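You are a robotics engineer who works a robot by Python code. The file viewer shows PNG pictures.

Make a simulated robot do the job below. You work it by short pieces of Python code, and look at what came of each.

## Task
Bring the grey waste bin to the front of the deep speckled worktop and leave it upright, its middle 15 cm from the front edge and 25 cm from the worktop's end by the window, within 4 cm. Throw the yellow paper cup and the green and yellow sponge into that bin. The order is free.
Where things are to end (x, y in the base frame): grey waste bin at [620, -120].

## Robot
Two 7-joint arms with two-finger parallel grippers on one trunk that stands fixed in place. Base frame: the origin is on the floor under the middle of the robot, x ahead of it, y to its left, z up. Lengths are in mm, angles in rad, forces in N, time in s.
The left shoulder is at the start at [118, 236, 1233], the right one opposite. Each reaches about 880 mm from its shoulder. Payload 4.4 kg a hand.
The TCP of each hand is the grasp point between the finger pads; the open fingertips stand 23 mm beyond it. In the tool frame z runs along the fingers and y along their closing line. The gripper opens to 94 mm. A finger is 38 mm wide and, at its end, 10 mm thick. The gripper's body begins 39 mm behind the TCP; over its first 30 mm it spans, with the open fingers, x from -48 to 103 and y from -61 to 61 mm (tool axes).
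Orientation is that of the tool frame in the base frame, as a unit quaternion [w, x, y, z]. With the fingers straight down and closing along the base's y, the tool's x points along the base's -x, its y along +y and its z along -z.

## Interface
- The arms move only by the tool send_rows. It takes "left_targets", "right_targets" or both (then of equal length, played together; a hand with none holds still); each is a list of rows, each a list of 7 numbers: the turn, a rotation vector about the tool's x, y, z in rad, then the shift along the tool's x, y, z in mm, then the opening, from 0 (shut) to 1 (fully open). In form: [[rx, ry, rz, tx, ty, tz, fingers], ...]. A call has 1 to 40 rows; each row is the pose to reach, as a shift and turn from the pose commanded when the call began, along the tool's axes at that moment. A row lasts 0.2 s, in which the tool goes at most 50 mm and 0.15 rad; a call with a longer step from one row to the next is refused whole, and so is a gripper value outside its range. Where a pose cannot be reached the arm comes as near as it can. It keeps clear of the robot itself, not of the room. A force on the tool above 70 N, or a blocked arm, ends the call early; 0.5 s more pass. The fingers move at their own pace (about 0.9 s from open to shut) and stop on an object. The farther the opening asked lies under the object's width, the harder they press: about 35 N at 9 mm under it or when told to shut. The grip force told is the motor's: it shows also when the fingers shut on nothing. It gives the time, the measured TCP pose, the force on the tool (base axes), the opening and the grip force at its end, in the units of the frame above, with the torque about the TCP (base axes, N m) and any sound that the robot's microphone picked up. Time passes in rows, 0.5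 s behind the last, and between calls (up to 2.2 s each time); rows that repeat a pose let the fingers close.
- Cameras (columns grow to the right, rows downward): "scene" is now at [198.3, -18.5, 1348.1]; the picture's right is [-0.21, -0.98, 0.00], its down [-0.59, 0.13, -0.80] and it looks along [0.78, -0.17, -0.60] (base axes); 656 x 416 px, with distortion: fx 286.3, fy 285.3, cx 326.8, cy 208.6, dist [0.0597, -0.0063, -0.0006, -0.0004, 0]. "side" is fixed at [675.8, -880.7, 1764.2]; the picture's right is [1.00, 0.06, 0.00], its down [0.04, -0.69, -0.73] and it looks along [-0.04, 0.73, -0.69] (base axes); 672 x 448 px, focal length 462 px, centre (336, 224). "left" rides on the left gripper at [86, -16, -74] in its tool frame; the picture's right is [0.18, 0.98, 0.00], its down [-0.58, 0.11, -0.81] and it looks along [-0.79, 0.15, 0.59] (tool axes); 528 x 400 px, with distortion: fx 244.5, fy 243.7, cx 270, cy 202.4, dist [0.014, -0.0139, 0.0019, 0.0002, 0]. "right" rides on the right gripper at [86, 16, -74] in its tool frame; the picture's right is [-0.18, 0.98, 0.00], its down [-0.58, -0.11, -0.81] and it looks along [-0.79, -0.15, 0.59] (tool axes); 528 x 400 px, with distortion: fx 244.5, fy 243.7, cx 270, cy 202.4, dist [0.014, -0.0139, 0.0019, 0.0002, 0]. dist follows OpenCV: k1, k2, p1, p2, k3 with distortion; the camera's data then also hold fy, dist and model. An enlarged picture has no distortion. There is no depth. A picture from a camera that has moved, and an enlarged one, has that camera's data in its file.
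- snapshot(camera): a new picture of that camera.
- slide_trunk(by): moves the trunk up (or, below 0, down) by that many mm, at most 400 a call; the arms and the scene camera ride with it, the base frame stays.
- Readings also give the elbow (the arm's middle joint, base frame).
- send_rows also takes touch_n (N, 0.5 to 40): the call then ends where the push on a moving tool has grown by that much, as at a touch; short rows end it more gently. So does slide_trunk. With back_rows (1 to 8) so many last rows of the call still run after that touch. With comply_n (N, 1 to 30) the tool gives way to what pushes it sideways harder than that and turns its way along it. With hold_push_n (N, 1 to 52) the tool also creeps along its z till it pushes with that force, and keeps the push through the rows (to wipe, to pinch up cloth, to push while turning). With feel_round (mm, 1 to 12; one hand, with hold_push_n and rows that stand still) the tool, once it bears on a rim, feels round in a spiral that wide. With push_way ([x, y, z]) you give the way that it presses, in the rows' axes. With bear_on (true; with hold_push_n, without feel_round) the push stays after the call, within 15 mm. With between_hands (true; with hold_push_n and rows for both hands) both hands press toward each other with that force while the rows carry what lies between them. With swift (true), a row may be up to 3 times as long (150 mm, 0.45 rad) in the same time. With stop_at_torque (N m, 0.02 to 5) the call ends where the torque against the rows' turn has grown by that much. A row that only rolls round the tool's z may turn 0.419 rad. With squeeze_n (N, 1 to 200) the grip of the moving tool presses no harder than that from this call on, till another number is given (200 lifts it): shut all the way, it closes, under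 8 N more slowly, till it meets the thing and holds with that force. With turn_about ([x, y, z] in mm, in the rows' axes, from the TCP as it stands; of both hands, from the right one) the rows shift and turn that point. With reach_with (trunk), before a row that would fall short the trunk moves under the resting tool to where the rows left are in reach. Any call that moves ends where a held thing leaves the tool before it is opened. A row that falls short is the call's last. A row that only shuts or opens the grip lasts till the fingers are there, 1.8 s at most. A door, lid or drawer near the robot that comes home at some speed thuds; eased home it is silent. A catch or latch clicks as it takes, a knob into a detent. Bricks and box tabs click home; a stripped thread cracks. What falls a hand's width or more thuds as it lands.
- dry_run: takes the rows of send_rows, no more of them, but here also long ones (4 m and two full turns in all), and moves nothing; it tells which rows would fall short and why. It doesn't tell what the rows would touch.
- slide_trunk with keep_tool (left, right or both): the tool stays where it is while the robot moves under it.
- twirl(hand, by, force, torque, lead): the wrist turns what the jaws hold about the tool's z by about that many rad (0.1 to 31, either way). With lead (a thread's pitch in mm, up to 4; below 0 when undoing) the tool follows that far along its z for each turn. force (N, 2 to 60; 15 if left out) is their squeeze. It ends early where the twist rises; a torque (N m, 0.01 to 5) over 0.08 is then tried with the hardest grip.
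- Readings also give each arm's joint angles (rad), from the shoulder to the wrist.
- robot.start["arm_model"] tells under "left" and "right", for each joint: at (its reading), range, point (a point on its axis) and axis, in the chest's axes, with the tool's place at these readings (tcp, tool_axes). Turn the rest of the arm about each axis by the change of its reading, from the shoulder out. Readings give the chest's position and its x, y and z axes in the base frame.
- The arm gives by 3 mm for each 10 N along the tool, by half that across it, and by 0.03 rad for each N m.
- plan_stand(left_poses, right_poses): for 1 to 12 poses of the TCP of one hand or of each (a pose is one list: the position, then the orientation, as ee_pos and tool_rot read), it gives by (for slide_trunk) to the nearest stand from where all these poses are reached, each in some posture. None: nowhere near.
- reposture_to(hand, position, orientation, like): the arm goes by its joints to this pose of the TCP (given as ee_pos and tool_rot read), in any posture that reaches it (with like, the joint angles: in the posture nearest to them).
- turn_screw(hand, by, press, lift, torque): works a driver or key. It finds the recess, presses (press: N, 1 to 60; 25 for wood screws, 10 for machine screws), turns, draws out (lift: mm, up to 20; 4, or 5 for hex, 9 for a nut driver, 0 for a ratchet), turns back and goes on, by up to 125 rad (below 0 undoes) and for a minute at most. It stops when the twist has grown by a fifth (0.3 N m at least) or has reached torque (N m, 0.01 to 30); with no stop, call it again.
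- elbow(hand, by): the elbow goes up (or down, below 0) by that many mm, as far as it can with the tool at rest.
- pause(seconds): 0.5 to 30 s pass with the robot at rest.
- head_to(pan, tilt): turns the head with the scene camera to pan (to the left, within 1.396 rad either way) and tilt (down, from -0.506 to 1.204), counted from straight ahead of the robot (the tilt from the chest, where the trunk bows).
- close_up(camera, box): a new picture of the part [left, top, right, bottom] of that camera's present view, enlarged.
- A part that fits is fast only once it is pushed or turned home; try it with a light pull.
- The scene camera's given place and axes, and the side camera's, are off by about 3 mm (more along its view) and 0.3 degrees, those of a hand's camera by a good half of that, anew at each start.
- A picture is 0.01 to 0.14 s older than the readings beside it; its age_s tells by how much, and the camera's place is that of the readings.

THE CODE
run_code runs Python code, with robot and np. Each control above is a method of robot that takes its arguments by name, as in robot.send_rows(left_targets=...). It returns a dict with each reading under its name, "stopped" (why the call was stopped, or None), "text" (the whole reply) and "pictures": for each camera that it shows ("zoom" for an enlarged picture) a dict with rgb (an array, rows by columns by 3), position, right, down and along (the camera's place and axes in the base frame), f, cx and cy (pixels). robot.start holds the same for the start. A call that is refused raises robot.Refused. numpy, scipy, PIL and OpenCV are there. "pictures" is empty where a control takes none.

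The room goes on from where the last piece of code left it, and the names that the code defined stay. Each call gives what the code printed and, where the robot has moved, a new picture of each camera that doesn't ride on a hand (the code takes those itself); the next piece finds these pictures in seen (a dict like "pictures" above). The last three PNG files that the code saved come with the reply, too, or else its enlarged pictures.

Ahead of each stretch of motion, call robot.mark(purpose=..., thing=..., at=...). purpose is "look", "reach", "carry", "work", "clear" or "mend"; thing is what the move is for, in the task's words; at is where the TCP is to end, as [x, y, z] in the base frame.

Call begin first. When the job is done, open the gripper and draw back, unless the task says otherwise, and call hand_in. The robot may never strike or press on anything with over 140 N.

Request:
begin()

```text
The code runs in /workdir/runs/start0.
time: 0.0
left_ee_pos: [625.2, 207.3, 1380.3]
left_tool_rot: [0.0, -0.001, 1.0, 0.0]
left_force: [0.8, -0.2, 0.5]
left_moment: [0.0, 0.0, 0.02]
left_grip_width: 94.2
left_grip_force: 0.1
left_joint angles: [2.023, 1.072, -1.157, 1.386, -1.213, 1.993, -2.272]
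left_elbow: [405.7, 425.1, 1390.7]
right_ee_pos: [393.1, -237.9, 1329.2]
right_tool_rot: [0.0, 0.0, 1.0, 0.0]
right_force: [-0.2, 0.1, 0.1]
right_moment: [-0.02, 0.04, 0.0]
right_grip_width: 94.1
right_grip_force: 0.1
right_joint angles: [1.918, 1.527, -0.93, 2.218, -0.857, 1.859, -1.85]
right_elbow: [278.4, -542.9, 1371.2]
trunk travel left (down, up): [-219.0, 170.0]
chest position: [73.9, 0.3, 1210.2]
chest axes: [[0.9856, 0.0, -0.169], [0.0, 1.0, 0.0], [0.169, 0.0, 0.9856]]
head pan, tilt: [-0.215, 0.644]
at 0 s; pictures: scene, side
```

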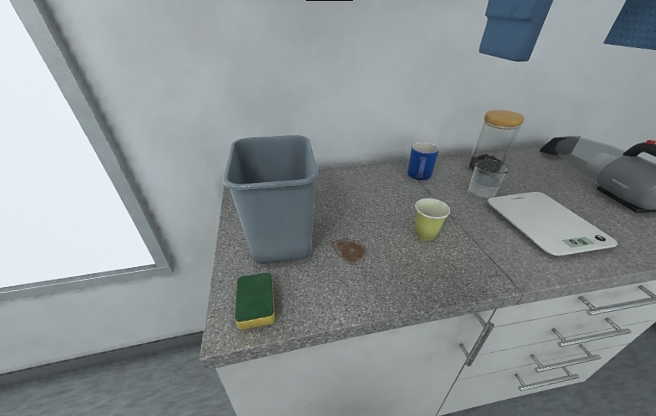

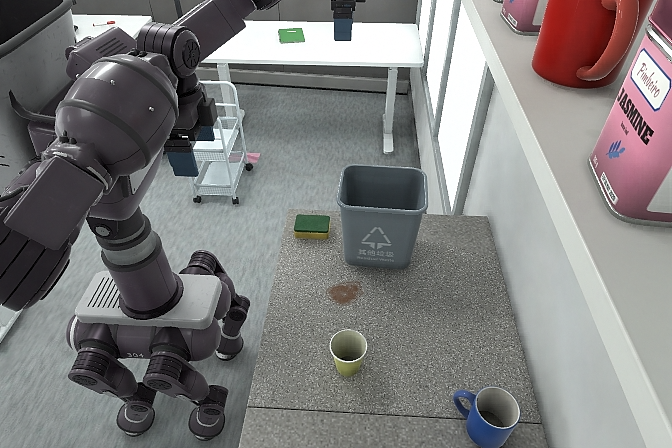

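```python
print(robot.start.keys())
print(robot.start['text'])
print(robot.start['arm_model'])
for k,v in robot.start['pictures'].items():
    print(k,{a:b for a,b in v.items() if a!='rgb'})
from PIL import Image
def save(p,name):
    Image.fromarray(np.asarray(p['rgb']).astype(np.uint8)).save(name)
z1=robot.close_up(camera='scene',box=[190,115,370,345]); print(z1['text'])
z2=robot.close_up(camera='side',box=[280,150,450,285]); print(z2['text'])
for z in (z1,z2):
    print({a:b for a,b in z['pictures']['zoom'].items() if a!='rgb'}, z['pictures']['zoom']['rgb'].shape)
```

```text
dict_keys(['stopped', 'text', 'time', 'left_ee_pos', 'left_tool_rot', 'left_force', 'left_moment', 'left_grip_width', 'left_grip_force', 'left_joint angles', 'left_elbow', 'right_ee_pos', 'right_tool_rot', 'right_force', 'right_moment', 'right_grip_width', 'right_grip_force', 'right_joint angles', 'right_elbow', 'trunk travel left (down, up)', 'chest position', 'chest axes', 'head pan, tilt', 'pictures', 'arm_model'])
time: 0.0
left_ee_pos: [625.2, 207.3, 1380.3]
left_tool_rot: [0.0, -0.001, 1.0, 0.0]
left_force: [0.8, -0.2, 0.5]
left_moment: [0.0, 0.0, 0.02]
left_grip_width: 94.2
left_grip_force: 0.1
left_joint angles: [2.023, 1.072, -1.157, 1.386, -1.213, 1.993, -2.272]
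left_elbow: [405.7, 425.1, 1390.7]
right_ee_pos: [393.1, -237.9, 1329.2]
right_tool_rot: [0.0, 0.0, 1.0, 0.0]
right_force: [-0.2, 0.1, 0.1]
right_moment: [-0.02, 0.04, 0.0]
right_grip_width: 94.1
right_grip_force: 0.1
right_joint angles: [1.918, 1.527, -0.93, 2.218, -0.857, 1.859, -1.85]
right_elbow: [278.4, -542.9, 1371.2]
trunk travel left (down, up): [-219.0, 170.0]
chest position: [73.9, 0.3, 1210.2]
chest axes: [[0.9856, 0.0, -0.169], [0.0, 1.0, 0.0], [0.169, 0.0, 0.9856]]
head pan, tilt: [-0.215, 0.644]
{'left': {'at': [2.02266, 1.0725, -1.15698, 1.38562, -1.21353, 1.99404, -2.27277], 'range': [[-1.15192, 2.96706], [-0.40143, 2.56563], [-2.56563, 2.56563], [0.03491, 2.51327], [-2.86234, 2.86234], [-2.00713, 2.00713], [-3.00197, 3.00197]], 'point': [[20.0, 170.8, 0.0], [39.7, 235.5, 30.0], [112.0, 300.0, 86.7], [293.5, 424.7, 232.3], [367.8, 370.3, 301.4], [487.9, 206.7, 419.9], [497.1, 206.7, 365.7]], 'axis': [[0.0, -0.9553, -0.2955], [-0.4367, -0.2659, 0.8594], [-0.6443, -0.5743, -0.505], [0.6523, -0.068, -0.7549], [-0.511, 0.6962, -0.5042], [0.7526, 0.6458, 0.129], [-0.169, 0.0, 0.9856]], 'slides': [False, False, False, False, False, False, False], 'tcp': [515.2, 206.7, 260.2], 'tool_axes': [[-0.9856, -0.0001, -0.169], [-0.0001, 1.0, 0.0], [0.169, 0.0, -0.9856]]}, 'right': {'at': [1.91794, 1.52646, -0.93078, 2.21901, -0.85643, 1.85947, -1.85005], 'range': [[-1.15192, 2.96706], [-0.40143, 2.56563], [-2.56563, 2.56563], [0.03491, 2.51327], [-2.86234, 2.86234], [-2.00713, 2.00713], [-3.00197, 3.00197]], 'point': [[20.0, -170.8, 0.0], [40.5, -236.1, 28.0], [76.2, -333.3, 71.5], [175.4, -544.3, 195.4], [216.6, -454.6, 254.6], [266.6, -238.1, 331.1], [275.9, -238.1, 276.9]], 'axis': [[0.0, -0.9553, 0.2955], [0.3402, -0.2779, -0.8984], [0.3174, -0.8654, 0.3879], [-0.8015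, -0.0262, 0.5974], [0.2124, 0.9214, 0.3254], [-0.9474, 0.2757, -0.1624], [0.169, 0.0001, -0.9856]], 'slides': [False, False, False, False, False, False, False], 'tcp': [293.9, -238.1, 171.4], 'tool_axes': [[-0.9856, 0.0001, -0.169], [0.0001, 1.0, 0.0001], [0.169, 0.0001, -0.9856]]}}
scene {'position': array([ 198.3,  -18.5, 1348.1]), 'right': array([-0.2132, -0.977 ,  0.    ]), 'down': array([-0.586 ,  0.1279, -0.8002]), 'along': array([ 0.7818, -0.1706, -0.5998]), 'f': 286.3, 'cx': 326.8, 'cy': 208.6, 'fy': 285.3, 'dist': array([ 0.0597, -0.0063, -0.0006, -0.0004,  0.    ]), 'model': 'radial', 'age_s': 0.081}
right {'position': array([ 306.3, -221.7, 1404.5]), 'right': array([1.841e-01, 9.829e-01, 3.000e-04]), 'down': array([ 0.5803, -0.1089,  0.8071]), 'along': array([ 0.7933, -0.1483, -0.5905]), 'f': 244.5, 'cx': 270.0, 'cy': 202.4, 'fy': 243.7, 'dist': array([ 0.014 , -0.0139,  0.0019,  0.0002,  0.    ]), 'model': 'radial', 'age_s': 0.088}
left {'position': array([ 539.3,  190.3, 1454.7]), 'right': array([-1.843e-01,  9.829e-01,  1.000e-04]), 'down': array([0.5813, 0.109 , 0.8063]), 'along': array([ 0.7925,  0.1486, -0.5915]), 'f': 244.5, 'cx': 270.0, 'cy': 202.4, 'fy': 243.7, 'dist': array([ 0.014 , -0.0139,  0.0019,  0.0002,  0.    ]), 'model': 'radial', 'age_s': 0.111}
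side {'position': array([ 675.8, -880.7, 1764.2]), 'right': array([0.9983, 0.058 , 0.    ]), 'down': array([ 0.0399, -0.6858, -0.7267]), 'along': array([-0.0422,  0.7255, -0.6869]), 'f': 461.6, 'cx': 336.0, 'cy': 224.0, 'age_s': 0.093}
1.83 times; it has an f, cx and cy of its own
3.32 times; it has an f, cx and cy of its own
{'position': array([ 198.3,  -18.5, 1348.1]), 'right': array([-0.2132, -0.977 ,  0.    ]), 'down': array([-0.586 ,  0.1279, -0.8002]), 'along': array([ 0.7818, -0.1706, -0.5998]), 'f': 524.5, 'cx': 412.0, 'cy': 170.6, 'age_s': 0.081} (418, 656, 3)
{'position': array([ 675.8, -880.7, 1764.2]), 'right': array([0.9983, 0.058 , 0.    ]), 'down': array([ 0.0399, -0.6858, -0.7267]), 'along': array([-0.0422,  0.7255, -0.6869]), 'f': 1531.8, 'cx': 239.8, 'cy': 245.6, 'age_s': 0.093} (448, 672, 3)
at 0 s; pictures: 002_zoom.png, 003_zoom.png
```

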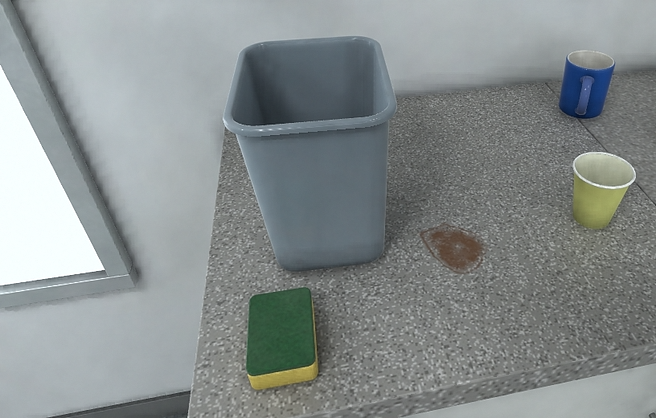

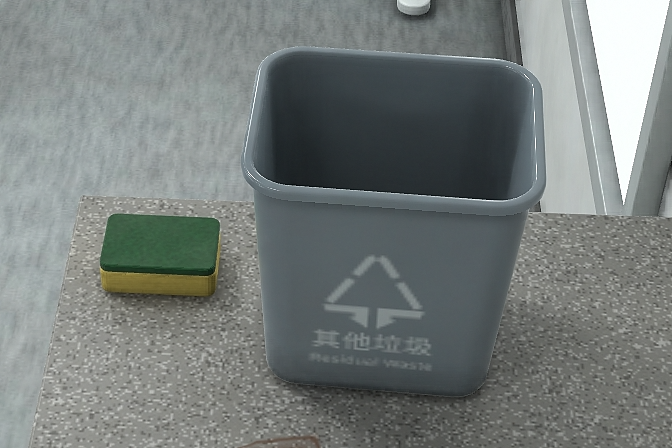

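```python
import cv2
from scipy.spatial.transform import Rotation as Rot
from scipy.optimize import least_squares
def ray(p,u,v):
    f=p['f']; fy=p.get('fy',f)
    if 'dist' in p and p['dist'] is not None:
        K=np.array([[f,0,p['cx']],[0,fy,p['cy']],[0,0,1]])
        x,y=cv2.undistortPoints(np.array([[[u,v]]],float),K,np.array(p['dist'],float))[0,0]
    else:
        x,y=(u-p['cx'])/f,(v-p['cy'])/fy
    d=x*np.array(p['right'])+y*np.array(p['down'])+np.array(p['along'])
    return np.array(p['position'],float),d/np.linalg.norm(d)
def onz(p,u,v,z):
    o,d=ray(p,u,v); return o+d*(z-o[2])/d[2]
def tri(*obs):
    A=np.zeros((3,3));b=np.zeros(3);rs=[]
    for p,u,v in obs:
        o,d=ray(p,u,v);M=np.eye(3)-np.outer(d,d);A+=M;b+=M@o;rs.append((o,M))
    X=np.linalg.solve(A,b)
    return X.round(1),[round(float(np.linalg.norm(M@(X-o))),1) for o,M in rs]
def proj(p,X):
    X=np.atleast_2d(np.array(X,float))-np.array(p['position'])
    c=np.stack([X@np.array(p['right']),X@np.array(p['down']),X@np.array(p['along'])],1)
    f=p['f'];fy=p.get('fy',f)
    K=np.array([[f,0,p['cx']],[0,fy,p['cy']],[0,0,1]])
    d=np.array(p['dist'],float) if 'dist' in p else np.zeros(5)
    return cv2.projectPoints(c,np.zeros(3),np.zeros(3),K,d)[0][:,0]
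Z1=z1['pictures']['zoom'];Z2=z2['pictures']['zoom']
S0=robot.start['pictures']['scene'];D0=robot.start['pictures']['side']
print('corner',tri((S0,200,358),(D0,288.5,209)))
print('sponge top', tri((Z1,250,295),(Z2,219,218)),tri((Z1,311,287),(Z2,215,270)),tri((Z1,316,362),(Z2,100,265)),tri((Z1,246,373),(Z2,108,213)))
Z3=robot.close_up(camera='scene',box=[395,185,470,250])['pictures']['zoom']
Z4=robot.close_up(camera='side',box=[300,315,400,390])['pictures']['zoom']
save(Z3,'a.png');save(Z4,'b.png')
L0=robot.start['pictures']['left'];R0=robot.start['pictures']['right']
Image.fromarray(np.hstack([L0['rgb'],R0['rgb']])).save('c.png')
```

```text
corner (array([476.5, 134.6, 857.6]), [1.2, 1.2])
sponge top (array([603.7,  73.1, 894.3]), [1.7, 1.7]) (array([603.7,   8.5, 893.6]), [0.3, 0.3]) (array([509.1,   9.9, 892.3]), [0.6, 0.6]) (array([509.2,  74.7, 893. ]), [1.3, 1.3])
at 0 s; pictures: a.png, b.png, c.png
```

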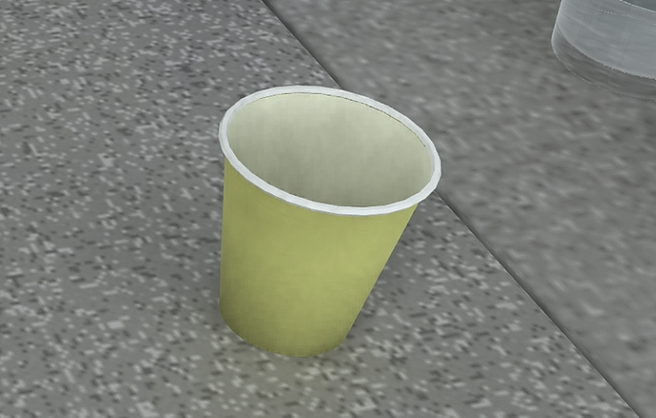

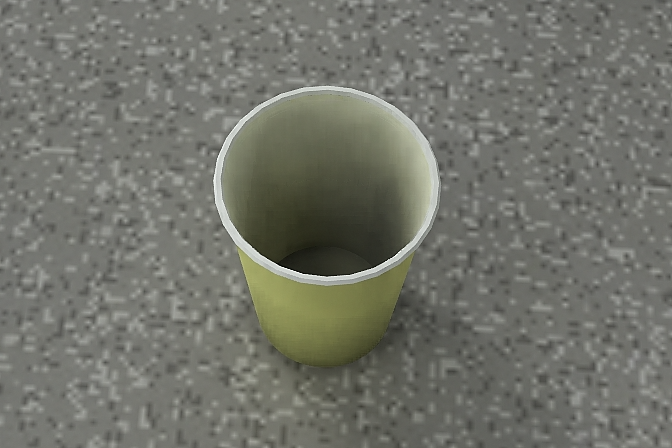

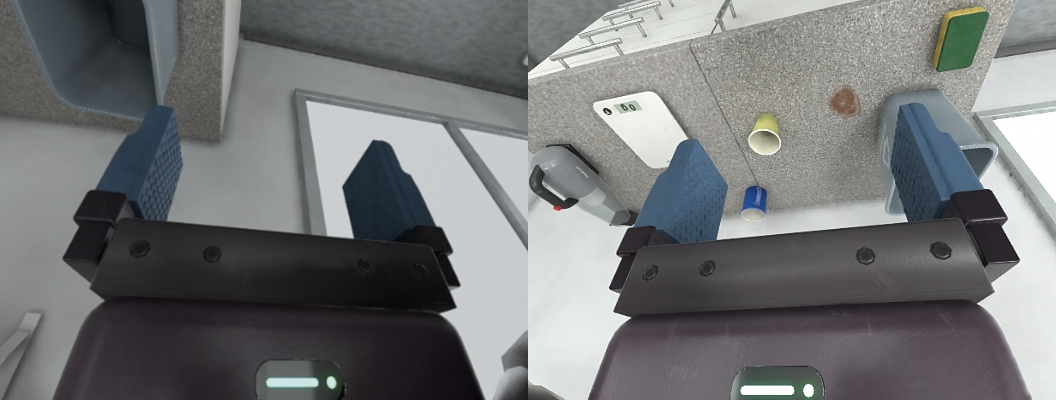

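```python
Z5=robot.close_up(camera='scene',box=[215,125,330,200])['pictures']['zoom']
Z6=robot.close_up(camera='side',box=[328,155,438,228])['pictures']['zoom']
Z7=robot.close_up(camera='left',box=[0,0,240,160])['pictures']['zoom']
save(Z5,'a.png');save(Z6,'b.png');save(Z7,'c.png')
print('cup',tri((Z3,330,150),(Z4,327,185)))
for z in (940,945,950,955):
    a=np.array([onz(Z3,*q,z) for q in [(219,131),(441,168),(300,86),(360,215),(260,190),(400,115)]])
    b=np.array([onz(Z4,*q,z) for q in [(214,185),(440,185),(327,86),(327,285)]])
    for P in (a,b):
        r=least_squares(lambda x:np.hypot(P[:,0]-x[0],P[:,1]-x[1])-x[2],[650,-350,35]);print(z,r.x.round(1),r.fun.round(1))
```

```text
cup (array([ 671.2, -373.1,  946.3]), [0.4, 0.4])
940 [ 679.4 -378.5   39.8] [-0.7 -0.   0.5 -0.2  0.7 -0.2]
940 [ 671.4 -367.9   38.5] [-0. -0.  0.  0.]
945 [ 673.5 -374.1   39.3] [-0.7 -0.   0.5 -0.2  0.7 -0.2]
945 [ 671.4 -371.    38.3] [-0. -0.  0.  0.]
950 [ 667.6 -369.7   38.8] [-0.7 -0.   0.4 -0.2  0.7 -0.2]
950 [ 671.4 -374.1   38. ] [-0. -0.  0.  0.]
955 [ 661.7 -365.3   38.3] [-0.7 -0.   0.4 -0.2  0.7 -0.2]
955 [ 671.5 -377.2   37.8] [-0. -0.  0.  0.]
at 0 s; pictures: a.png, b.png, c.png
```

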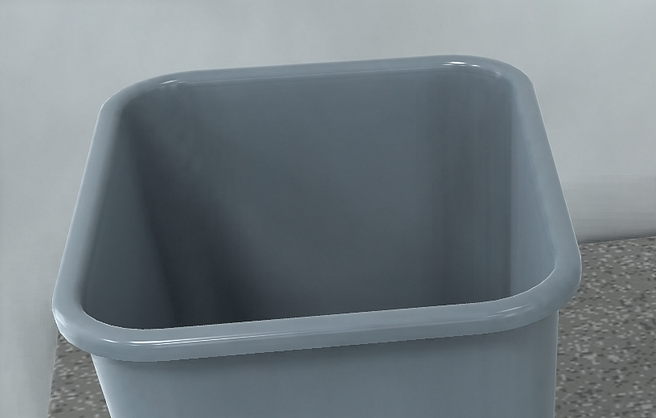

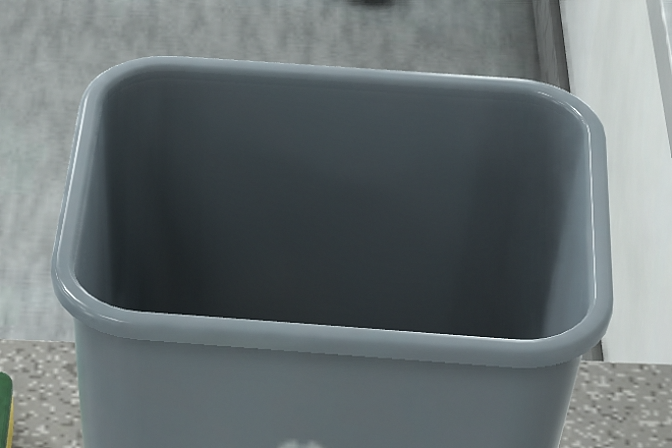

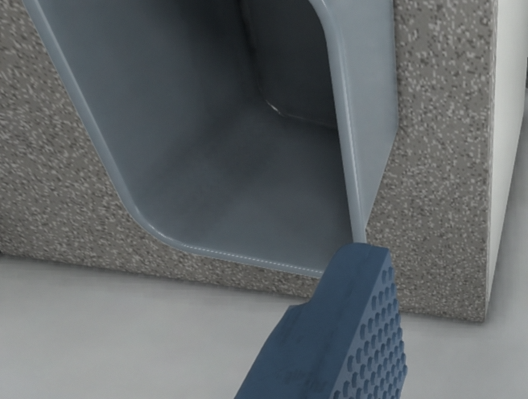

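```python
# rim centre-line points
obs=[(Z5,q) for q in [(200,75),(300,68),(420,61),(490,64),(522,90),(545,170),(565,250),(550,290),(500,311),(400,322),(250,336),(150,342),(90,331),(67,300),(88,200),(108,115),(140,87)]]
obs+=[(Z6,q) for q in [(200,63),(350,73),(500,83),(570,98),(597,140),(602,220),(603,295),(580,338),(520,349),(350,335),(200,324),(110,313),(65,275),(75,190),(92,100),(130,67)]]
obs+=[(Z7,q) for q in [(35,10),(80,110),(125,200),(160,238),(230,258),(310,273),(355,200),(343,110),(332,35)]]
def sd(P,x):
    cx,cy,z,a,b,r,th=x
    c,s=np.cos(th),np.sin(th)
    d=P[:,:2]-[cx,cy]; q=np.abs(np.stack([d@[c,s],d@[-s,c]],1))-[a-r,b-r]
    return np.linalg.norm(np.maximum(q,0),axis=1)+np.minimum(q.max(1),0)-r
def res(x): return sd(np.array([onz(p,*q,x[2]) for p,q in obs]),x)
r=least_squares(res,[720,0,1080,100,75,25,0]);print(r.x.round(3),r.fun.round(1))
BIN=r.x
for q in [(285,269),(375,262),(384,252),(330,266)]: print(onz(Z1,*q,860).round())
for q in [(272,372),(295,383),(460,397),(485,385)]: print(onz(Z2,*q,860).round())
print('edges')
for q in [(200,358),(360,325),(520,293),(222,190),(400,160)]: print(onz(S0,*q,860).round())
for q in [(288,209),(246,407),(487,216),(541,424)]: print(onz(D0,*q,860).round())
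print('mug',tri((S0,424,148),(D0,497,405)))
print('stain',onz(S0,350,251,860),onz(D0,345,292,860))
print('glass',onz(S0,483,192,860),'scale',onz(S0,488,200,875),onz(S0,552,254,875))
Z8=robot.close_up(camera='scene',box=[315,225,390,275])['pictures']['zoom']
Z9=robot.close_up(camera='right',box=[330,0,490,150])['pictures']['zoom']
```

```text
[ 7.382140e+02 -2.428700e+01  1.081659e+03  1.016270e+02  8.121600e+01
  3.151800e+01 -5.600000e-02] [ 2.9  3.7  3.1  0.9 -2.9 -2.1 -2.4 -2.4 -0.6  0.8  1.7  0.9  1.9  2.7
  3.5  3.5  4.4 -3.6 -3.5 -3.3 -2.7 -2.1 -1.5 -2.3  0.6  2.   1.3  1.5
  1.   0.2 -0.2 -0.8 -3.3 -0.3  1.9  1.4 -1.1 -2.6 -3.   0.6  0.1 -0.1]
[669.  40. 860.]
[657. -71. 860.]
[672. -85. 860.]
[662. -15. 860.]
[654. -69. 860.]
[673. -80. 860.]
[801. -87. 860.]
[821. -73. 860.]
edges
[476. 135. 860.]
[ 473. -141.  860.]
[ 476. -474.  860.]
[997. 138. 860.]
[1068. -482.  860.]
[475. 130. 860.]
[ 471. -471.  860.]
[1056.  134.  860.]
[1053. -471.  860.]
mug (array([ 941. , -487.7,  963.4]), [0.2, 0.2])
stain [ 658.55776842 -175.19703511  860.        ] [ 656.60120354 -168.2265403   860.        ]
glass [ 815.57706206 -637.18847043  860.        ] scale [ 757.44356852 -605.69450822  875.        ] [ 544.23483149 -603.89546824  875.        ]
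at 0 s; pictures: 009_zoom.png, 010_zoom.png
```

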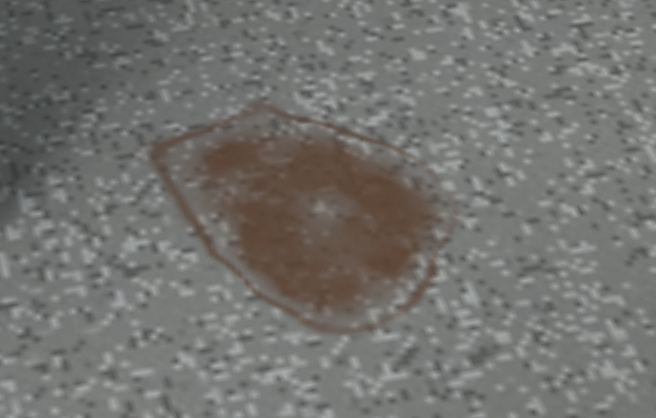

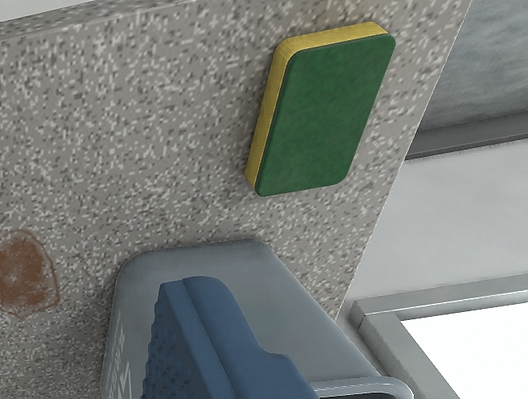

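```python
from scipy.interpolate import PchipInterpolator, CubicSpline
DOWN=Rot.from_quat([0,1,0,0])
def ori(yaw=0,pitch=0,roll=0):
    # pitch>0: fingers point forward; roll about base x
    return Rot.from_rotvec([0,0,yaw])*Rot.from_rotvec([roll,0,0])*Rot.from_rotvec([0,-pitch,0])*DOWN
def q2R(q): return Rot.from_quat([q[1],q[2],q[3],q[0]])
def R2q(R): x,y,z,w=R.as_quat(); return [w,x,y,z]
cmd={h:[np.array(robot.start[h+'_ee_pos'],float),q2R(robot.start[h+'_tool_rot']),1.0] for h in('left','right')}
def path(h,wps,step=42,n=None):
    p0,R0_,g0=cmd[h]
    P=[p0];V=[np.zeros(3)];G=[g0]
    for p,R,g in wps:
        P.append(np.array(p,float));V.append(V[-1] if R is None else (R0_.inv()*R).as_rotvec());G.append(G[-1] if g is None else g)
    P=np.array(P);V=np.array(V)
    s=np.r_[0,np.cumsum(np.maximum(np.maximum(np.linalg.norm(np.diff(P,axis=0),axis=1),330*np.linalg.norm(np.diff(V,axis=0),axis=1)),1e-3))]
    f=PchipInterpolator(s,np.c_[P,V,G])
    ss=np.linspace(0,s[-1],1000);Y=f(ss)
    L=np.r_[0,np.cumsum(np.maximum(np.linalg.norm(np.diff(Y[:,:3],axis=0),axis=1),330*np.linalg.norm(np.diff(Y[:,3:6],axis=0),axis=1))+1e-9)]
    def prof(n):
        i=np.arange(n);w=np.minimum(1,np.minimum((i+1)/3,(n-i)/3.5));return w/w.sum()
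    if n is None:
        n=1
        while prof(n).max()*L[-1]>step:n+=1
    Y=f(np.interp(np.cumsum(prof(n))*L[-1],L,ss))
    rows=[[*map(float,y[3:6]),*map(float,R0_.inv().apply(y[:3]-p0)),float(np.clip(y[6],0,1))] for y in Y]
    return rows,[P[-1],R0_*Rot.from_rotvec(V[-1]),G[-1]],Y[:,:3]
def show(r,hs=('left','right')):
    print('t',r['time'],'stopped',r['stopped'])
    for h in hs: print(h,{k:r[h+'_'+k] for k in('ee_pos','tool_rot','force','moment','grip_width','grip_force','elbow') if h+'_'+k in r})
def go(left=None,right=None,step=42,**kw):
    W={h:w for h,w in(('left',left),('right',right)) if w}
    n=max(len(path(h,w,step)[0]) for h,w in W.items())
    pl={h:path(h,w,step,n) for h,w in W.items()}
    r=robot.send_rows(**{h+'_targets':v[0] for h,v in pl.items()},**kw)
    for h,v in pl.items():
        cmd[h]=v[1]
        if r['stopped']: cmd[h]=[np.array(r[h+'_ee_pos'],float),q2R(r[h+'_tool_rot']),v[1][2]]
    show(r,W.keys());return r
def grip(h,g,**kw):
    r=robot.send_rows(**{h+'_targets':[[0,0,0,0,0,0,g]]},**kw);cmd[h][2]=g;show(r,[h]);return r
Rs=ori(pitch=0.17)
print(robot.plan_stand(left_poses=[[555,42,889,*R2q(Rs)],[738,-24,1140,*R2q(ori())],[742,56,1062,*R2q(ori(-.056))],[620,-40,1062,*R2q(ori())]],right_poses=[[671,-373,935,*R2q(ori())],[620,-120,1190,*R2q(ori())],[620,-120,1080,*R2q(ori())]])['text'])
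w=[([530,60,1100],Rs,1),([541,42,968],Rs,1)]
rows,_,P=path('left',w);print(P.round())
print(robot.dry_run(left_targets=rows)['text'])
for z in (1450,1550,1650):print(onz(D0,462,0,z).round(),onz(D0,672,345,z).round())
```

```text
by: -200.0
[[ 619.  200. 1371.]
 [ 606.  184. 1353.]
 [ 589.  162. 1324.]
 [ 574.  141. 1294.]
 [ 560.  122. 1261.]
 [ 548.  104. 1227.]
 [ 539.   88. 1191.]
 [ 533.   74. 1154.]
 [ 530.   63. 1115.]
 [ 530.   55. 1076.]
 [ 532.   49. 1036.]
 [ 536.   44. 1002.]
 [ 539.   43.  979.]
 [ 541.   42.  968.]]
every row is in reach
[ 874.  129. 1450.] [ 925. -670. 1450.]
[ 811. -192. 1550.] [ 845. -737. 1550.]
[ 748. -514. 1650.] [ 766. -804. 1650.]
at 0 s; pictures: scene, side
```

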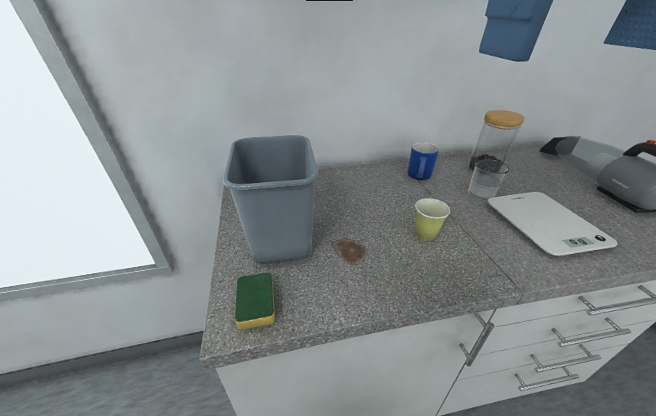

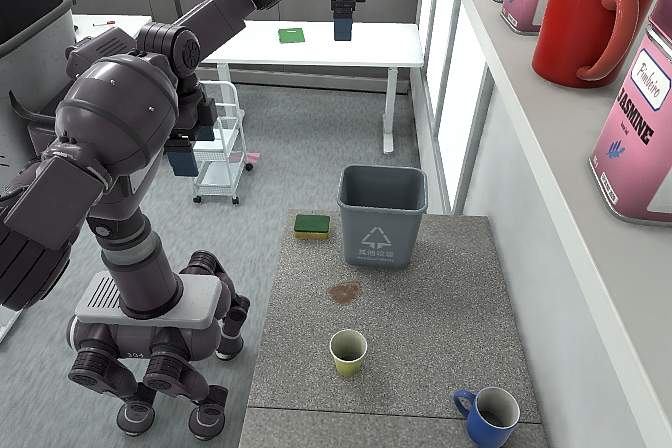

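```python
for h,ps in(('left',[([555,42,889],Rs),([738,-24,1140],ori()),([742,56,1062],ori(-.056)),([620,-40,1062],ori())]),('right',[([671,-373,935],ori()),([620,-120,1190],ori()),([620,-120,1080],ori())])):
    for p,R in ps:
        print(h,p,robot.plan_stand(**{h+'_poses':[[*p,*R2q(R)]]})['text'])
def dry(h,wps):
    p0,R0_,_=cmd[h]
    rows=[[*map(float,(R0_.inv()*R).as_rotvec()),*map(float,R0_.inv().apply(np.array(p)-p0)),1] for p,R in wps]
    print(robot.dry_run(**{h+'_targets':rows})['text'])
dry('left',[([530,60,1100],Rs),([555,42,889],Rs),([555,42,1140],Rs),([738,-24,1140],ori()),([738,-24,1075],ori()),([742,56,1130],ori(-.056)),([742,56,1062],ori(-.056)),([620,-40,1090],ori()),([620,-40,1062],ori())])
dry('right',[([671,-373,1050],ori()),([671,-373,935],ori()),([671,-373,1190],ori()),([620,-120,1190],ori()),([620,-120,1080],ori())])
```

```text
left [555, 42, 889] by: 0.0
left [738, -24, 1140] by: -200.0
left [742, 56, 1062] by: -100.0
left [620, -40, 1062] by: 0.0
right [671, -373, 935] by: -100.0
right [620, -120, 1190] by: 0.0
right [620, -120, 1080] by: 0.0
every row is in reach
every row is in reach
at 0 s; pictures: scene, side
```

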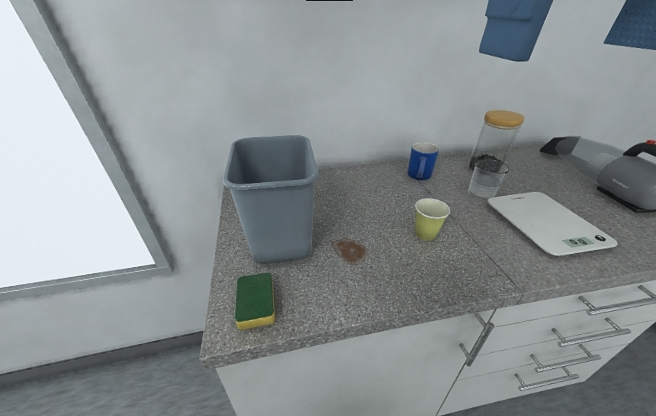

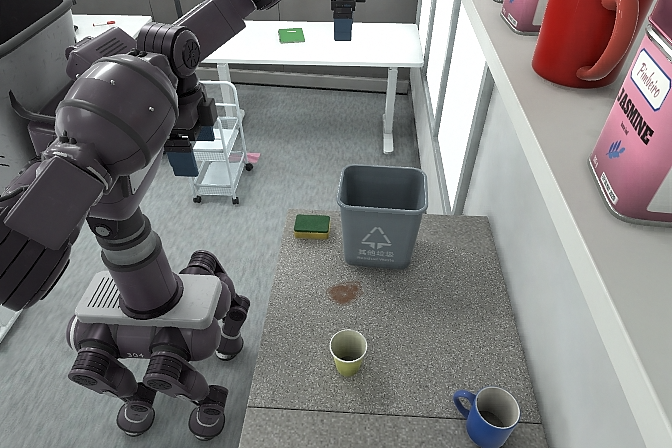

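```python
robot.mark(purpose='reach',thing='green and yellow sponge',at=[555,42,890])
r=go(left=[([530,60,1100],Rs,1),([541,42,968],Rs,1)])
L1=robot.snapshot(camera='left')['pictures']['left'];save(L1,'a.png')
print(proj(L1,[[603.7,73.1,893],[603.7,8.5,893],[509,9.9,893],[509,74.7,893]]).round())
print(r['text'])
```

```text
t 3.3 stopped None
left {'ee_pos': [540.3, 40.8, 968.2], 'tool_rot': [0.084, 0.0, 0.996, -0.001], 'force': [-0.2, 0.2, -0.2], 'moment': [0.04, 0.02, 0.01], 'grip_width': 94.2, 'grip_force': 0.0, 'elbow': [471.1, 372.4, 1231.2]}
[[296. 151.]
 [220. 140.]
 [224.  11.]
 [350.  38.]]
time: 3.3
left_ee_pos: [540.3, 40.8, 968.2]
left_tool_rot: [0.084, 0.0, 0.996, -0.001]
left_force: [-0.2, 0.2, -0.2]
left_moment: [0.04, 0.02, 0.01]
left_grip_width: 94.2
left_grip_force: 0.0
left_joint angles: [1.641, 0.782, -1.564, 1.972, -1.827, 1.271, -1.55]
left_elbow: [471.1, 372.4, 1231.2]
right_ee_pos: [392.8, -238.0, 1329.5]
right_tool_rot: [0.0, 0.0, 1.0, 0.0]
right_force: [-0.3, 0.5, 0.7]
right_moment: [-0.01, -0.01, 0.01]
right_grip_width: 94.1
right_grip_force: 0.1
right_joint angles: [1.92, 1.527, -0.93, 2.218, -0.855, 1.861, -1.85]
right_elbow: [278.4, -542.9, 1371.2]
left joints allow a turn about the tool's z of: [1.396, -4.887]
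trunk travel left (down, up): [-219.0, 170.0]
chest position: [73.9, 0.2, 1210.0]
chest axes: [[0.9855, 0.0, -0.1696], [0.0, 1.0, 0.0], [0.1696, 0.0, 0.9855]]
head pan, tilt: [-0.215, 0.644]
at 3 s; pictures: scene, side, a.png
```

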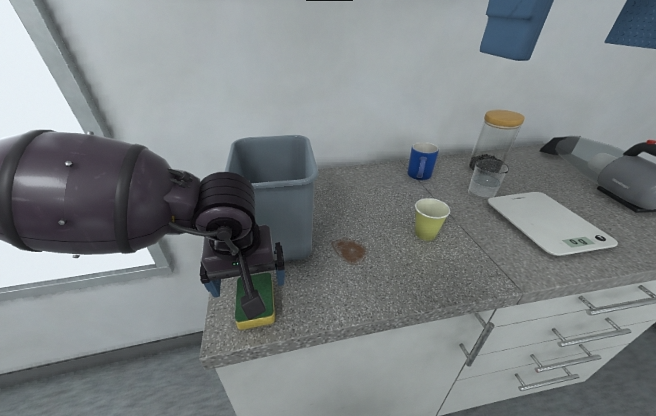

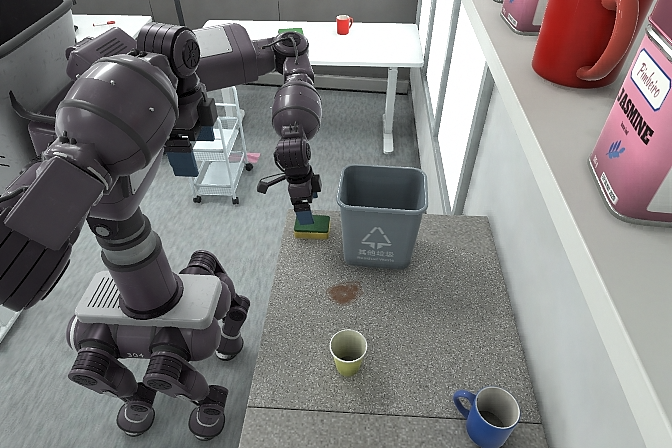

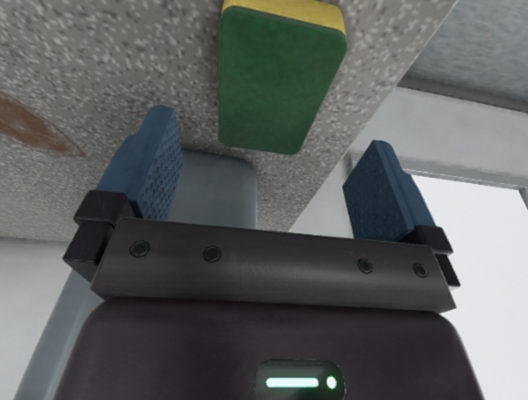

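```python
r=go(left=[([555,42.5,890],Rs,1)],step=30)
if not r['stopped']:
    r=grip('left',0,squeeze_n=10)
L2=robot.snapshot(camera='left')['pictures']['left'];save(L2,'a.png')
```

```text
t 4.6 stopped None
left {'ee_pos': [554.4, 39.9, 895.0], 'tool_rot': [0.082, 0.001, 0.997, 0.0], 'force': [-3.4, 0.0, 16.9], 'moment': [0.2, 0.32, 0.04], 'grip_width': 93.7, 'grip_force': 0.0, 'elbow': [473.3, 355.7, 1182.8]}
t 9.2 stopped None
left {'ee_pos': [555.2, 42.4, 895.2], 'tool_rot': [0.084, 0.001, 0.996, 0.0], 'force': [-1.8, 2.0, 14.5], 'moment': [0.18, 0.27, 0.02], 'grip_width': 64.1, 'grip_force': 6.6, 'elbow': [471.7, 360.9, 1184.8]}
at 9 s; pictures: scene, side, a.png
```

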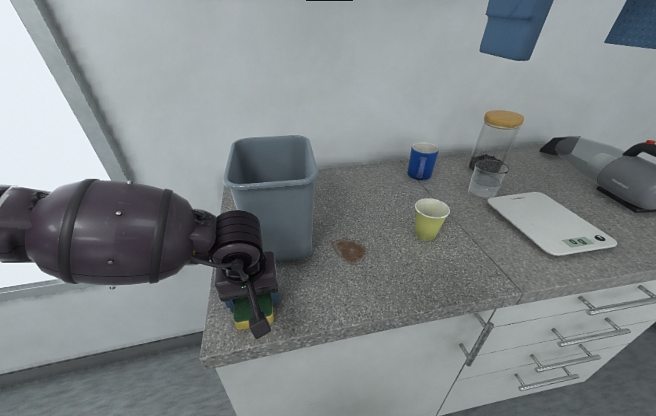

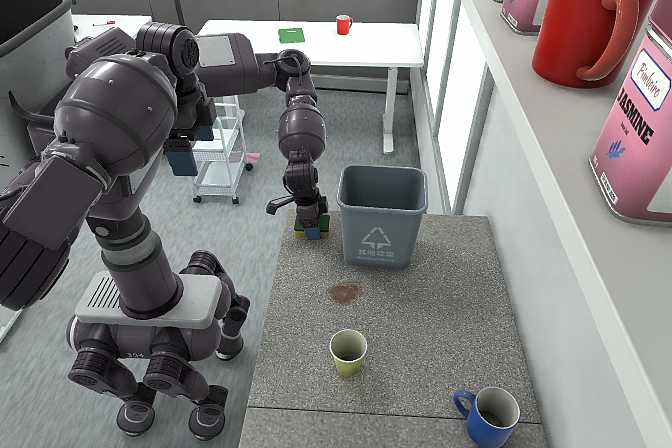

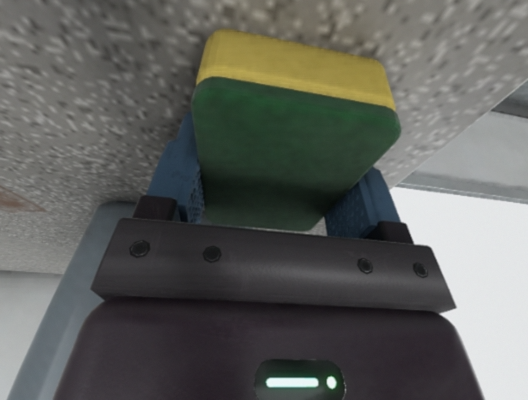

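```python
Z10=robot.close_up(camera='side',box=[310,265,385,315])['pictures']['zoom']
Z11=robot.close_up(camera='side',box=[260,170,370,250])['pictures']['zoom']
Z12=robot.close_up(camera='right',box=[340,80,500,230])['pictures']['zoom']
print(tri((Z1,246,373),(L2,403,113),(L1,349,33)),tri((Z1,316,362),(L2,189,73),(L1,221,3)))
print(tri((Z1,318,378),(L2,210,28)),tri((Z1,250,391),(L2,385,59)))
```

```text
(array([506.8,  74.1, 894.5]), [2.3, 1.2, 1.5]) (array([506.3,   9.3, 893.6]), [1.2, 0.9, 0.8])
(array([511. ,  10.8, 861.1]), [0.0, 0.0]) (array([510.1,  77.4, 861.1]), [0.9, 0.9])
at 9 s; pictures: 031_zoom.png, 032_zoom.png, 033_zoom.png
```

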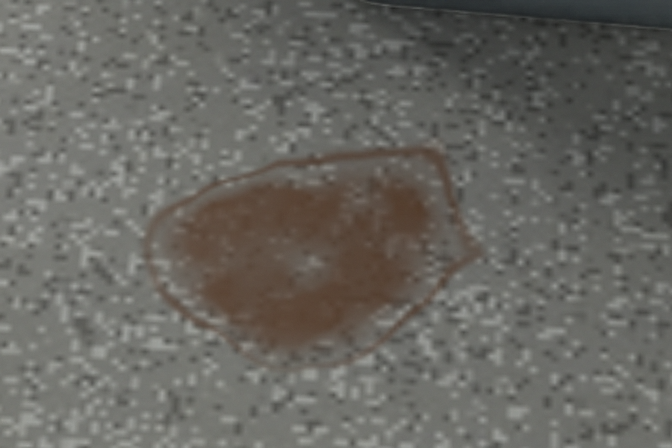

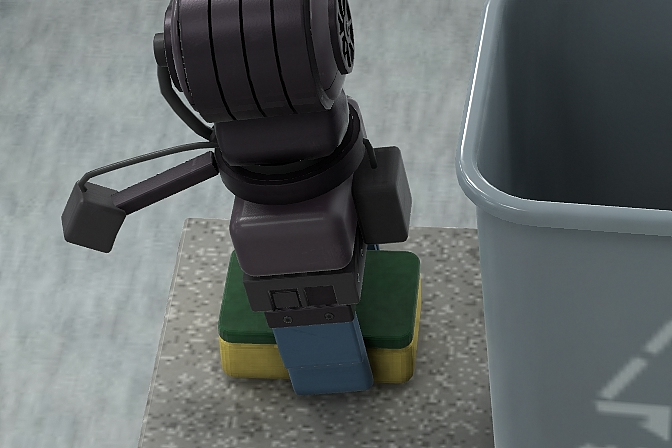

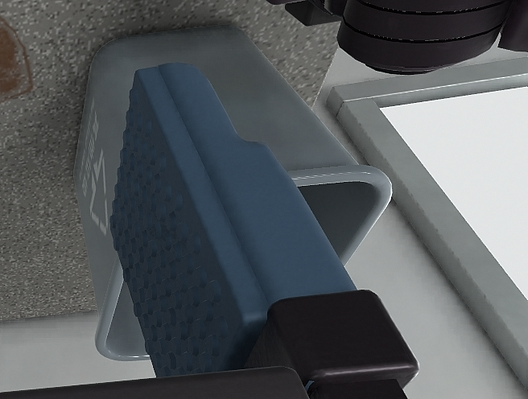

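```python
print(tri((Z8,322,207),(Z10,310,262)),tri((Z8,153,150),(Z10,436,151)),tri((Z8,263,101),(Z10,480,250)))
def ony(p,u,v,y):
    o,d=ray(p,u,v); return o+d*(y-o[1])/d[1]
print(ony(Z11,295,393,0).round(),ony(Z11,372,390,0).round())
obs2=obs+[(Z12,q) for q in [(300,176),(350,174),(380,180),(378,205),(350,255),(106,320),(108,350),(130,358)]]
def res2(x): return sd(np.array([onz(p,*q,x[2]) for p,q in obs2]),x)
r_=least_squares(res2,BIN);print(r_.x.round(3),r_.fun.round(1))
for z in (1080,1085,1090,1095):
    print(z)
    for nm,pp in(('scene',Z5),('side',Z6)):
        P=np.array([onz(p,*q,z) for p,q in obs if p is pp])
        f=least_squares(lambda x:sd(P,np.r_[x[:2],z,x[2:]]),np.r_[BIN[:2],BIN[3:]]);print('  ',nm,np.round(f.x,2),np.abs(f.fun).max().round(1))
w=[([545,42,1000],Rs,0),([555,35,1125],Rs,0),([610,15,1165],Rs,0),([715,-18,1160],Rs,0),([742,-24,1095],Rs,0)]
rows,_,P=path('left',w);print(P.round())
print(robot.dry_run(left_targets=rows)['text'])
```

```text
(array([ 656.4, -178.9,  865.3]), [0.5, 0.5]) (array([ 689.7, -137.6,  864.7]), [0.4, 0.4]) (array([ 702.1, -173.5,  866.3]), [0.2, 0.2])
[547.   0. 865.] [585.   0. 870.]
[ 7.36980e+02 -2.39300e+01  1.08162e+03  1.02551e+02  8.12080e+01
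  3.43370e+01 -5.10000e-02] [ 3.7  4.1  3.4  2.6 -2.2 -1.8 -2.4 -2.6 -2.2 -1.3 -0.6 -1.   1.5  2.8
  3.2  3.1  5.6 -3.5 -3.7 -3.9 -1.6 -1.5 -1.2 -2.1  2.3  2.6  1.6  1.5
  1.1 -0.8 -2.3 -3.2 -3.5 -0.3  2.3  2.1  0.6 -2.4 -2.5  0.1 -0.  -0.
  6.9  4.4  3.4 -2.2  1.1  1.1 -5.6 -7. ]
1080
   scene [ 7.4311e+02 -2.1510e+01  1.0437e+02  8.2140e+01  3.3610e+01 -5.0000e-02] 0.9
   side [ 7.3768e+02 -2.4670e+01  1.0065e+02  8.0440e+01  3.0580e+01 -6.0000e-02] 0.7
1085
   scene [ 7.3295e+02 -2.1450e+01  1.0243e+02  8.0610e+01  3.2980e+01 -5.0000e-02] 0.9
   side [ 7.3722e+02 -3.0920e+01  9.9920e+01  7.9860e+01  3.0360e+01 -6.0000e-02] 0.6
1090
   scene [ 7.2279e+02 -2.1400e+01  1.0048e+02  7.9080e+01  3.2360e+01 -5.0000e-02] 0.9
   side [ 7.3677e+02 -3.7180e+01  9.9180e+01  7.9270e+01  3.0130e+01 -6.0000e-02] 0.6
1095
   scene [ 7.1263e+02 -2.1340e+01  9.8530e+01  7.7550e+01  3.1730e+01 -5.0000e-02] 0.8
   side [ 7.3632e+02 -4.3430e+01  9.8450e+01  7.8680e+01  2.9910e+01 -6.0000e-02] 0.6
[[ 553.   42.  903.]
 [ 549.   42.  928.]
 [ 546.   42.  967.]
 [ 545.   42. 1006.]
 [ 546.   41. 1045.]
 [ 549.   39. 1084.]
 [ 554.   35. 1122.]
 [ 576.   27. 1151.]
 [ 610.   15. 1165.]
 [ 647.    3. 1164.]
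 [ 684.   -9. 1163.]
 [ 721.  -19. 1157.]
 [ 735.  -23. 1128.]
 [ 740.  -24. 1106.]
 [ 742.  -24. 1095.]]
every row is in reach
at 9 s; pictures: scene, side
```

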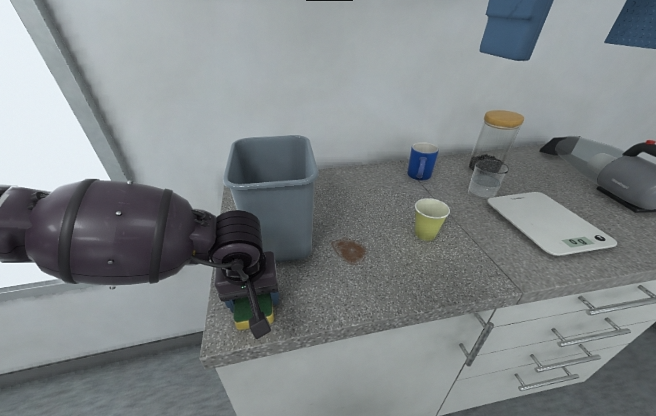

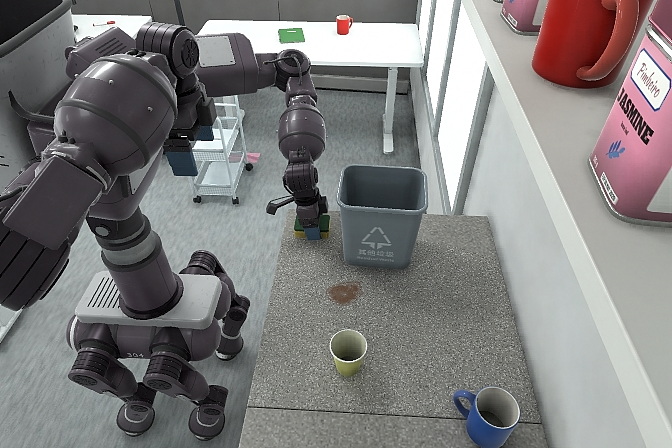

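```python
robot.mark(purpose='carry',thing='green and yellow sponge',at=[738,-23,1090])
w=[([545,42,1000],Rs,0),([555,35,1125],Rs,0),([610,15,1162],Rs,0),([712,-17,1155],ori(-.04,.12),0),([738,-23,1090],ori(-.055,.1),0)]
r=go(left=w)
L3=robot.snapshot(camera='left')['pictures']['left'];save(L3,'a.png')
save(robot.close_up(camera='side',box=[310,120,460,230])['pictures']['zoom'],'b.png')
```

```text
t 12.4 stopped None
left {'ee_pos': [738.7, -24.2, 1089.7], 'tool_rot': [0.051, 0.027, 0.998, -0.002], 'force': [0.1, -0.3, -0.1], 'moment': [0.04, -0.02, 0.0], 'grip_width': 54.9, 'grip_force': 6.2, 'elbow': [493.0, 236.5, 1266.9]}
at 12 s; pictures: scene, side, a.png, b.png
```

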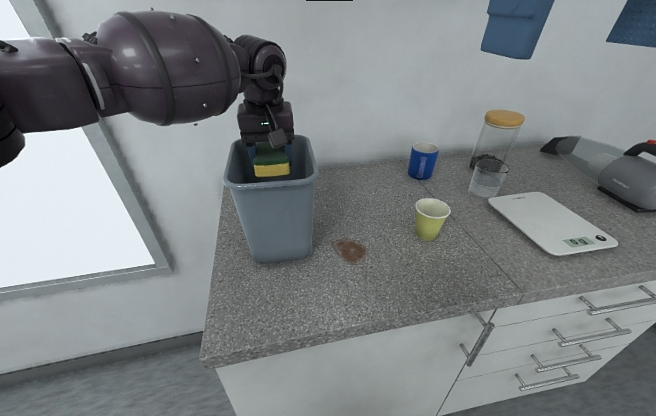

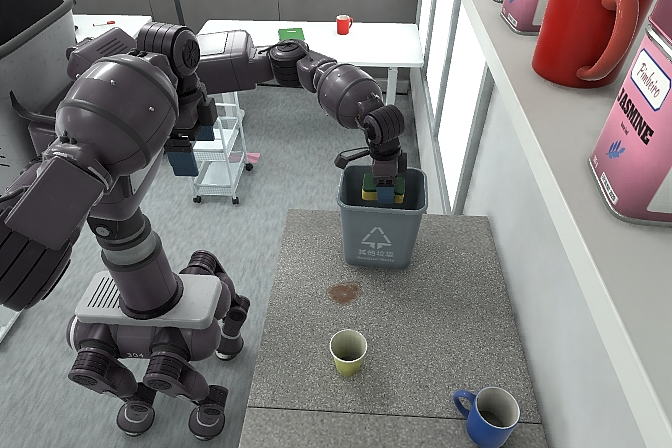

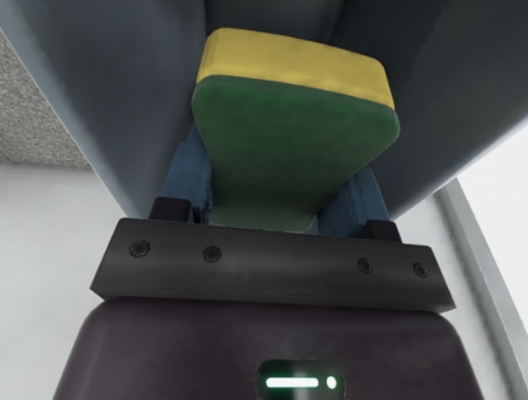

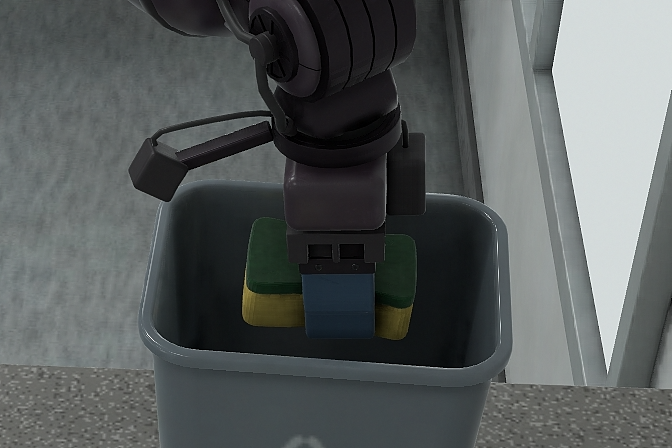

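```python
robot.mark(purpose='clear',thing='green and yellow sponge',at=[738,-23,1090])
r=grip('left',0.88);print([l for l in r['text'].split('\n') if 'sound' in l or 'thud' in l])
L4=robot.snapshot(camera='left')['pictures']['left'];save(L4,'a.png')
px=L4['rgb'][110:190,240:330].reshape(-1,3).mean(0);print(px)
Rb=ori(-.055,0.03)
if px[1]-px[2]<8:
    robot.mark(purpose='reach',thing='grey waste bin',at=[742,57,1066])
    r=go(left=[([738,-12,1130],ori(-.055,.06),0.8),([740,57,1138],Rb,0.55)],step=35)
    L5=robot.snapshot(camera='left')['pictures']['left'];save(L5,'b.png')
```

```text
t 13.1 stopped None
left {'ee_pos': [738.3, -24.0, 1088.3], 'tool_rot': [0.051, 0.027, 0.998, -0.002], 'force': [-0.4, 0.4, -0.4], 'moment': [-0.03, 0.02, -0.01], 'grip_width': 82.8, 'grip_force': 0.0, 'elbow': [493.7, 238.0, 1263.5]}
['heard: thud']
[36.11569444 41.0775     44.33986111]
t 14.8 stopped None
left {'ee_pos': [740.6, 55.6, 1136.4], 'tool_rot': [0.014, 0.029, 0.999, -0.003], 'force': [-0.3, -1.0, 0.1], 'moment': [-0.03, 0.0, -0.02], 'grip_width': 65.1, 'grip_force': 0.0, 'elbow': [485.8, 298.3, 1289.2]}
at 15 s; pictures: scene, side, a.png, b.png
```

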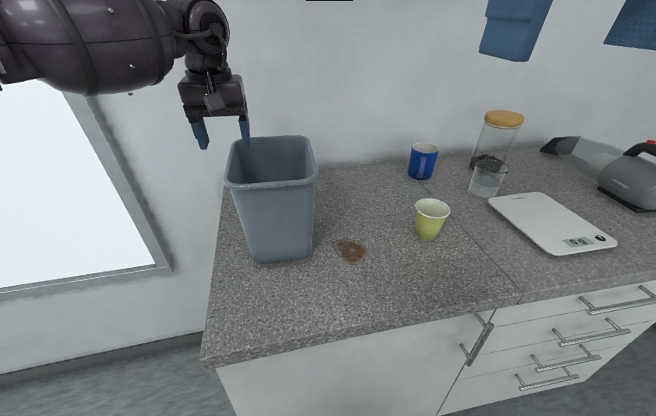

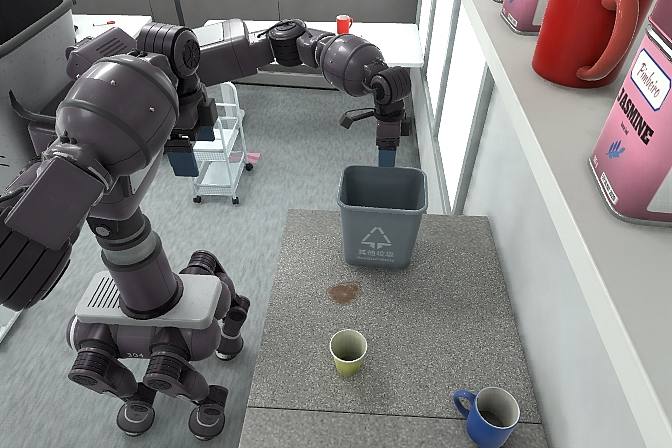

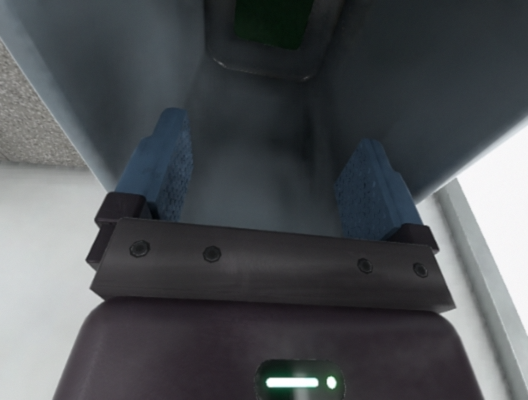

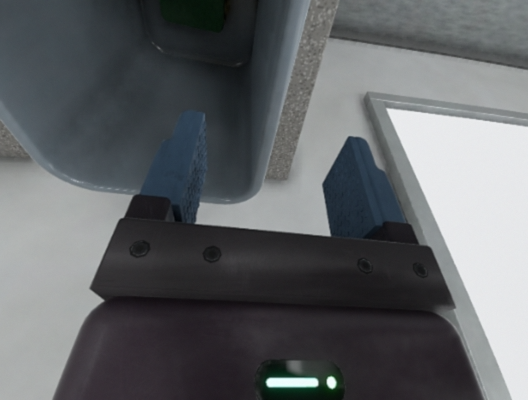

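```python
for z in (1078,1083,1088):
    print(z,[onz(L5,*q,z).round(1)[:2] for q in [(311,2),(292,2),(284,100),(272,100),(263,180),(200,203),(100,190),(20,140)]])
Z13=robot.close_up(camera='left',box=[170,0,380,210])['pictures']['zoom']
```

```text
1078 [array([685.1,  66.9]), array([686.1,  58.8]), array([732.2,  63.5]), array([733.1,  56.5]), array([806.3,  59. ]), array([848.1,   3.5]), array([839.6, -81.9]), array([ 786.1, -112.9])]
1083 [array([683.8,  66.1]), array([684.8,  58.3]), array([729.1,  62.8]), array([730. ,  56.1]), array([800.3,  58.5]), array([840.6,   5.1]), array([832.4, -77. ]), array([ 781. , -106.9])]
1088 [array([682.4,  65.3]), array([683.4,  57.8]), array([726. ,  62.1]), array([726.8,  55.7]), array([794.4,  58. ]), array([833.1,   6.7]), array([825.2, -72.1]), array([ 775.8, -100.8])]
at 15 s; pictures: 045_zoom.png
```

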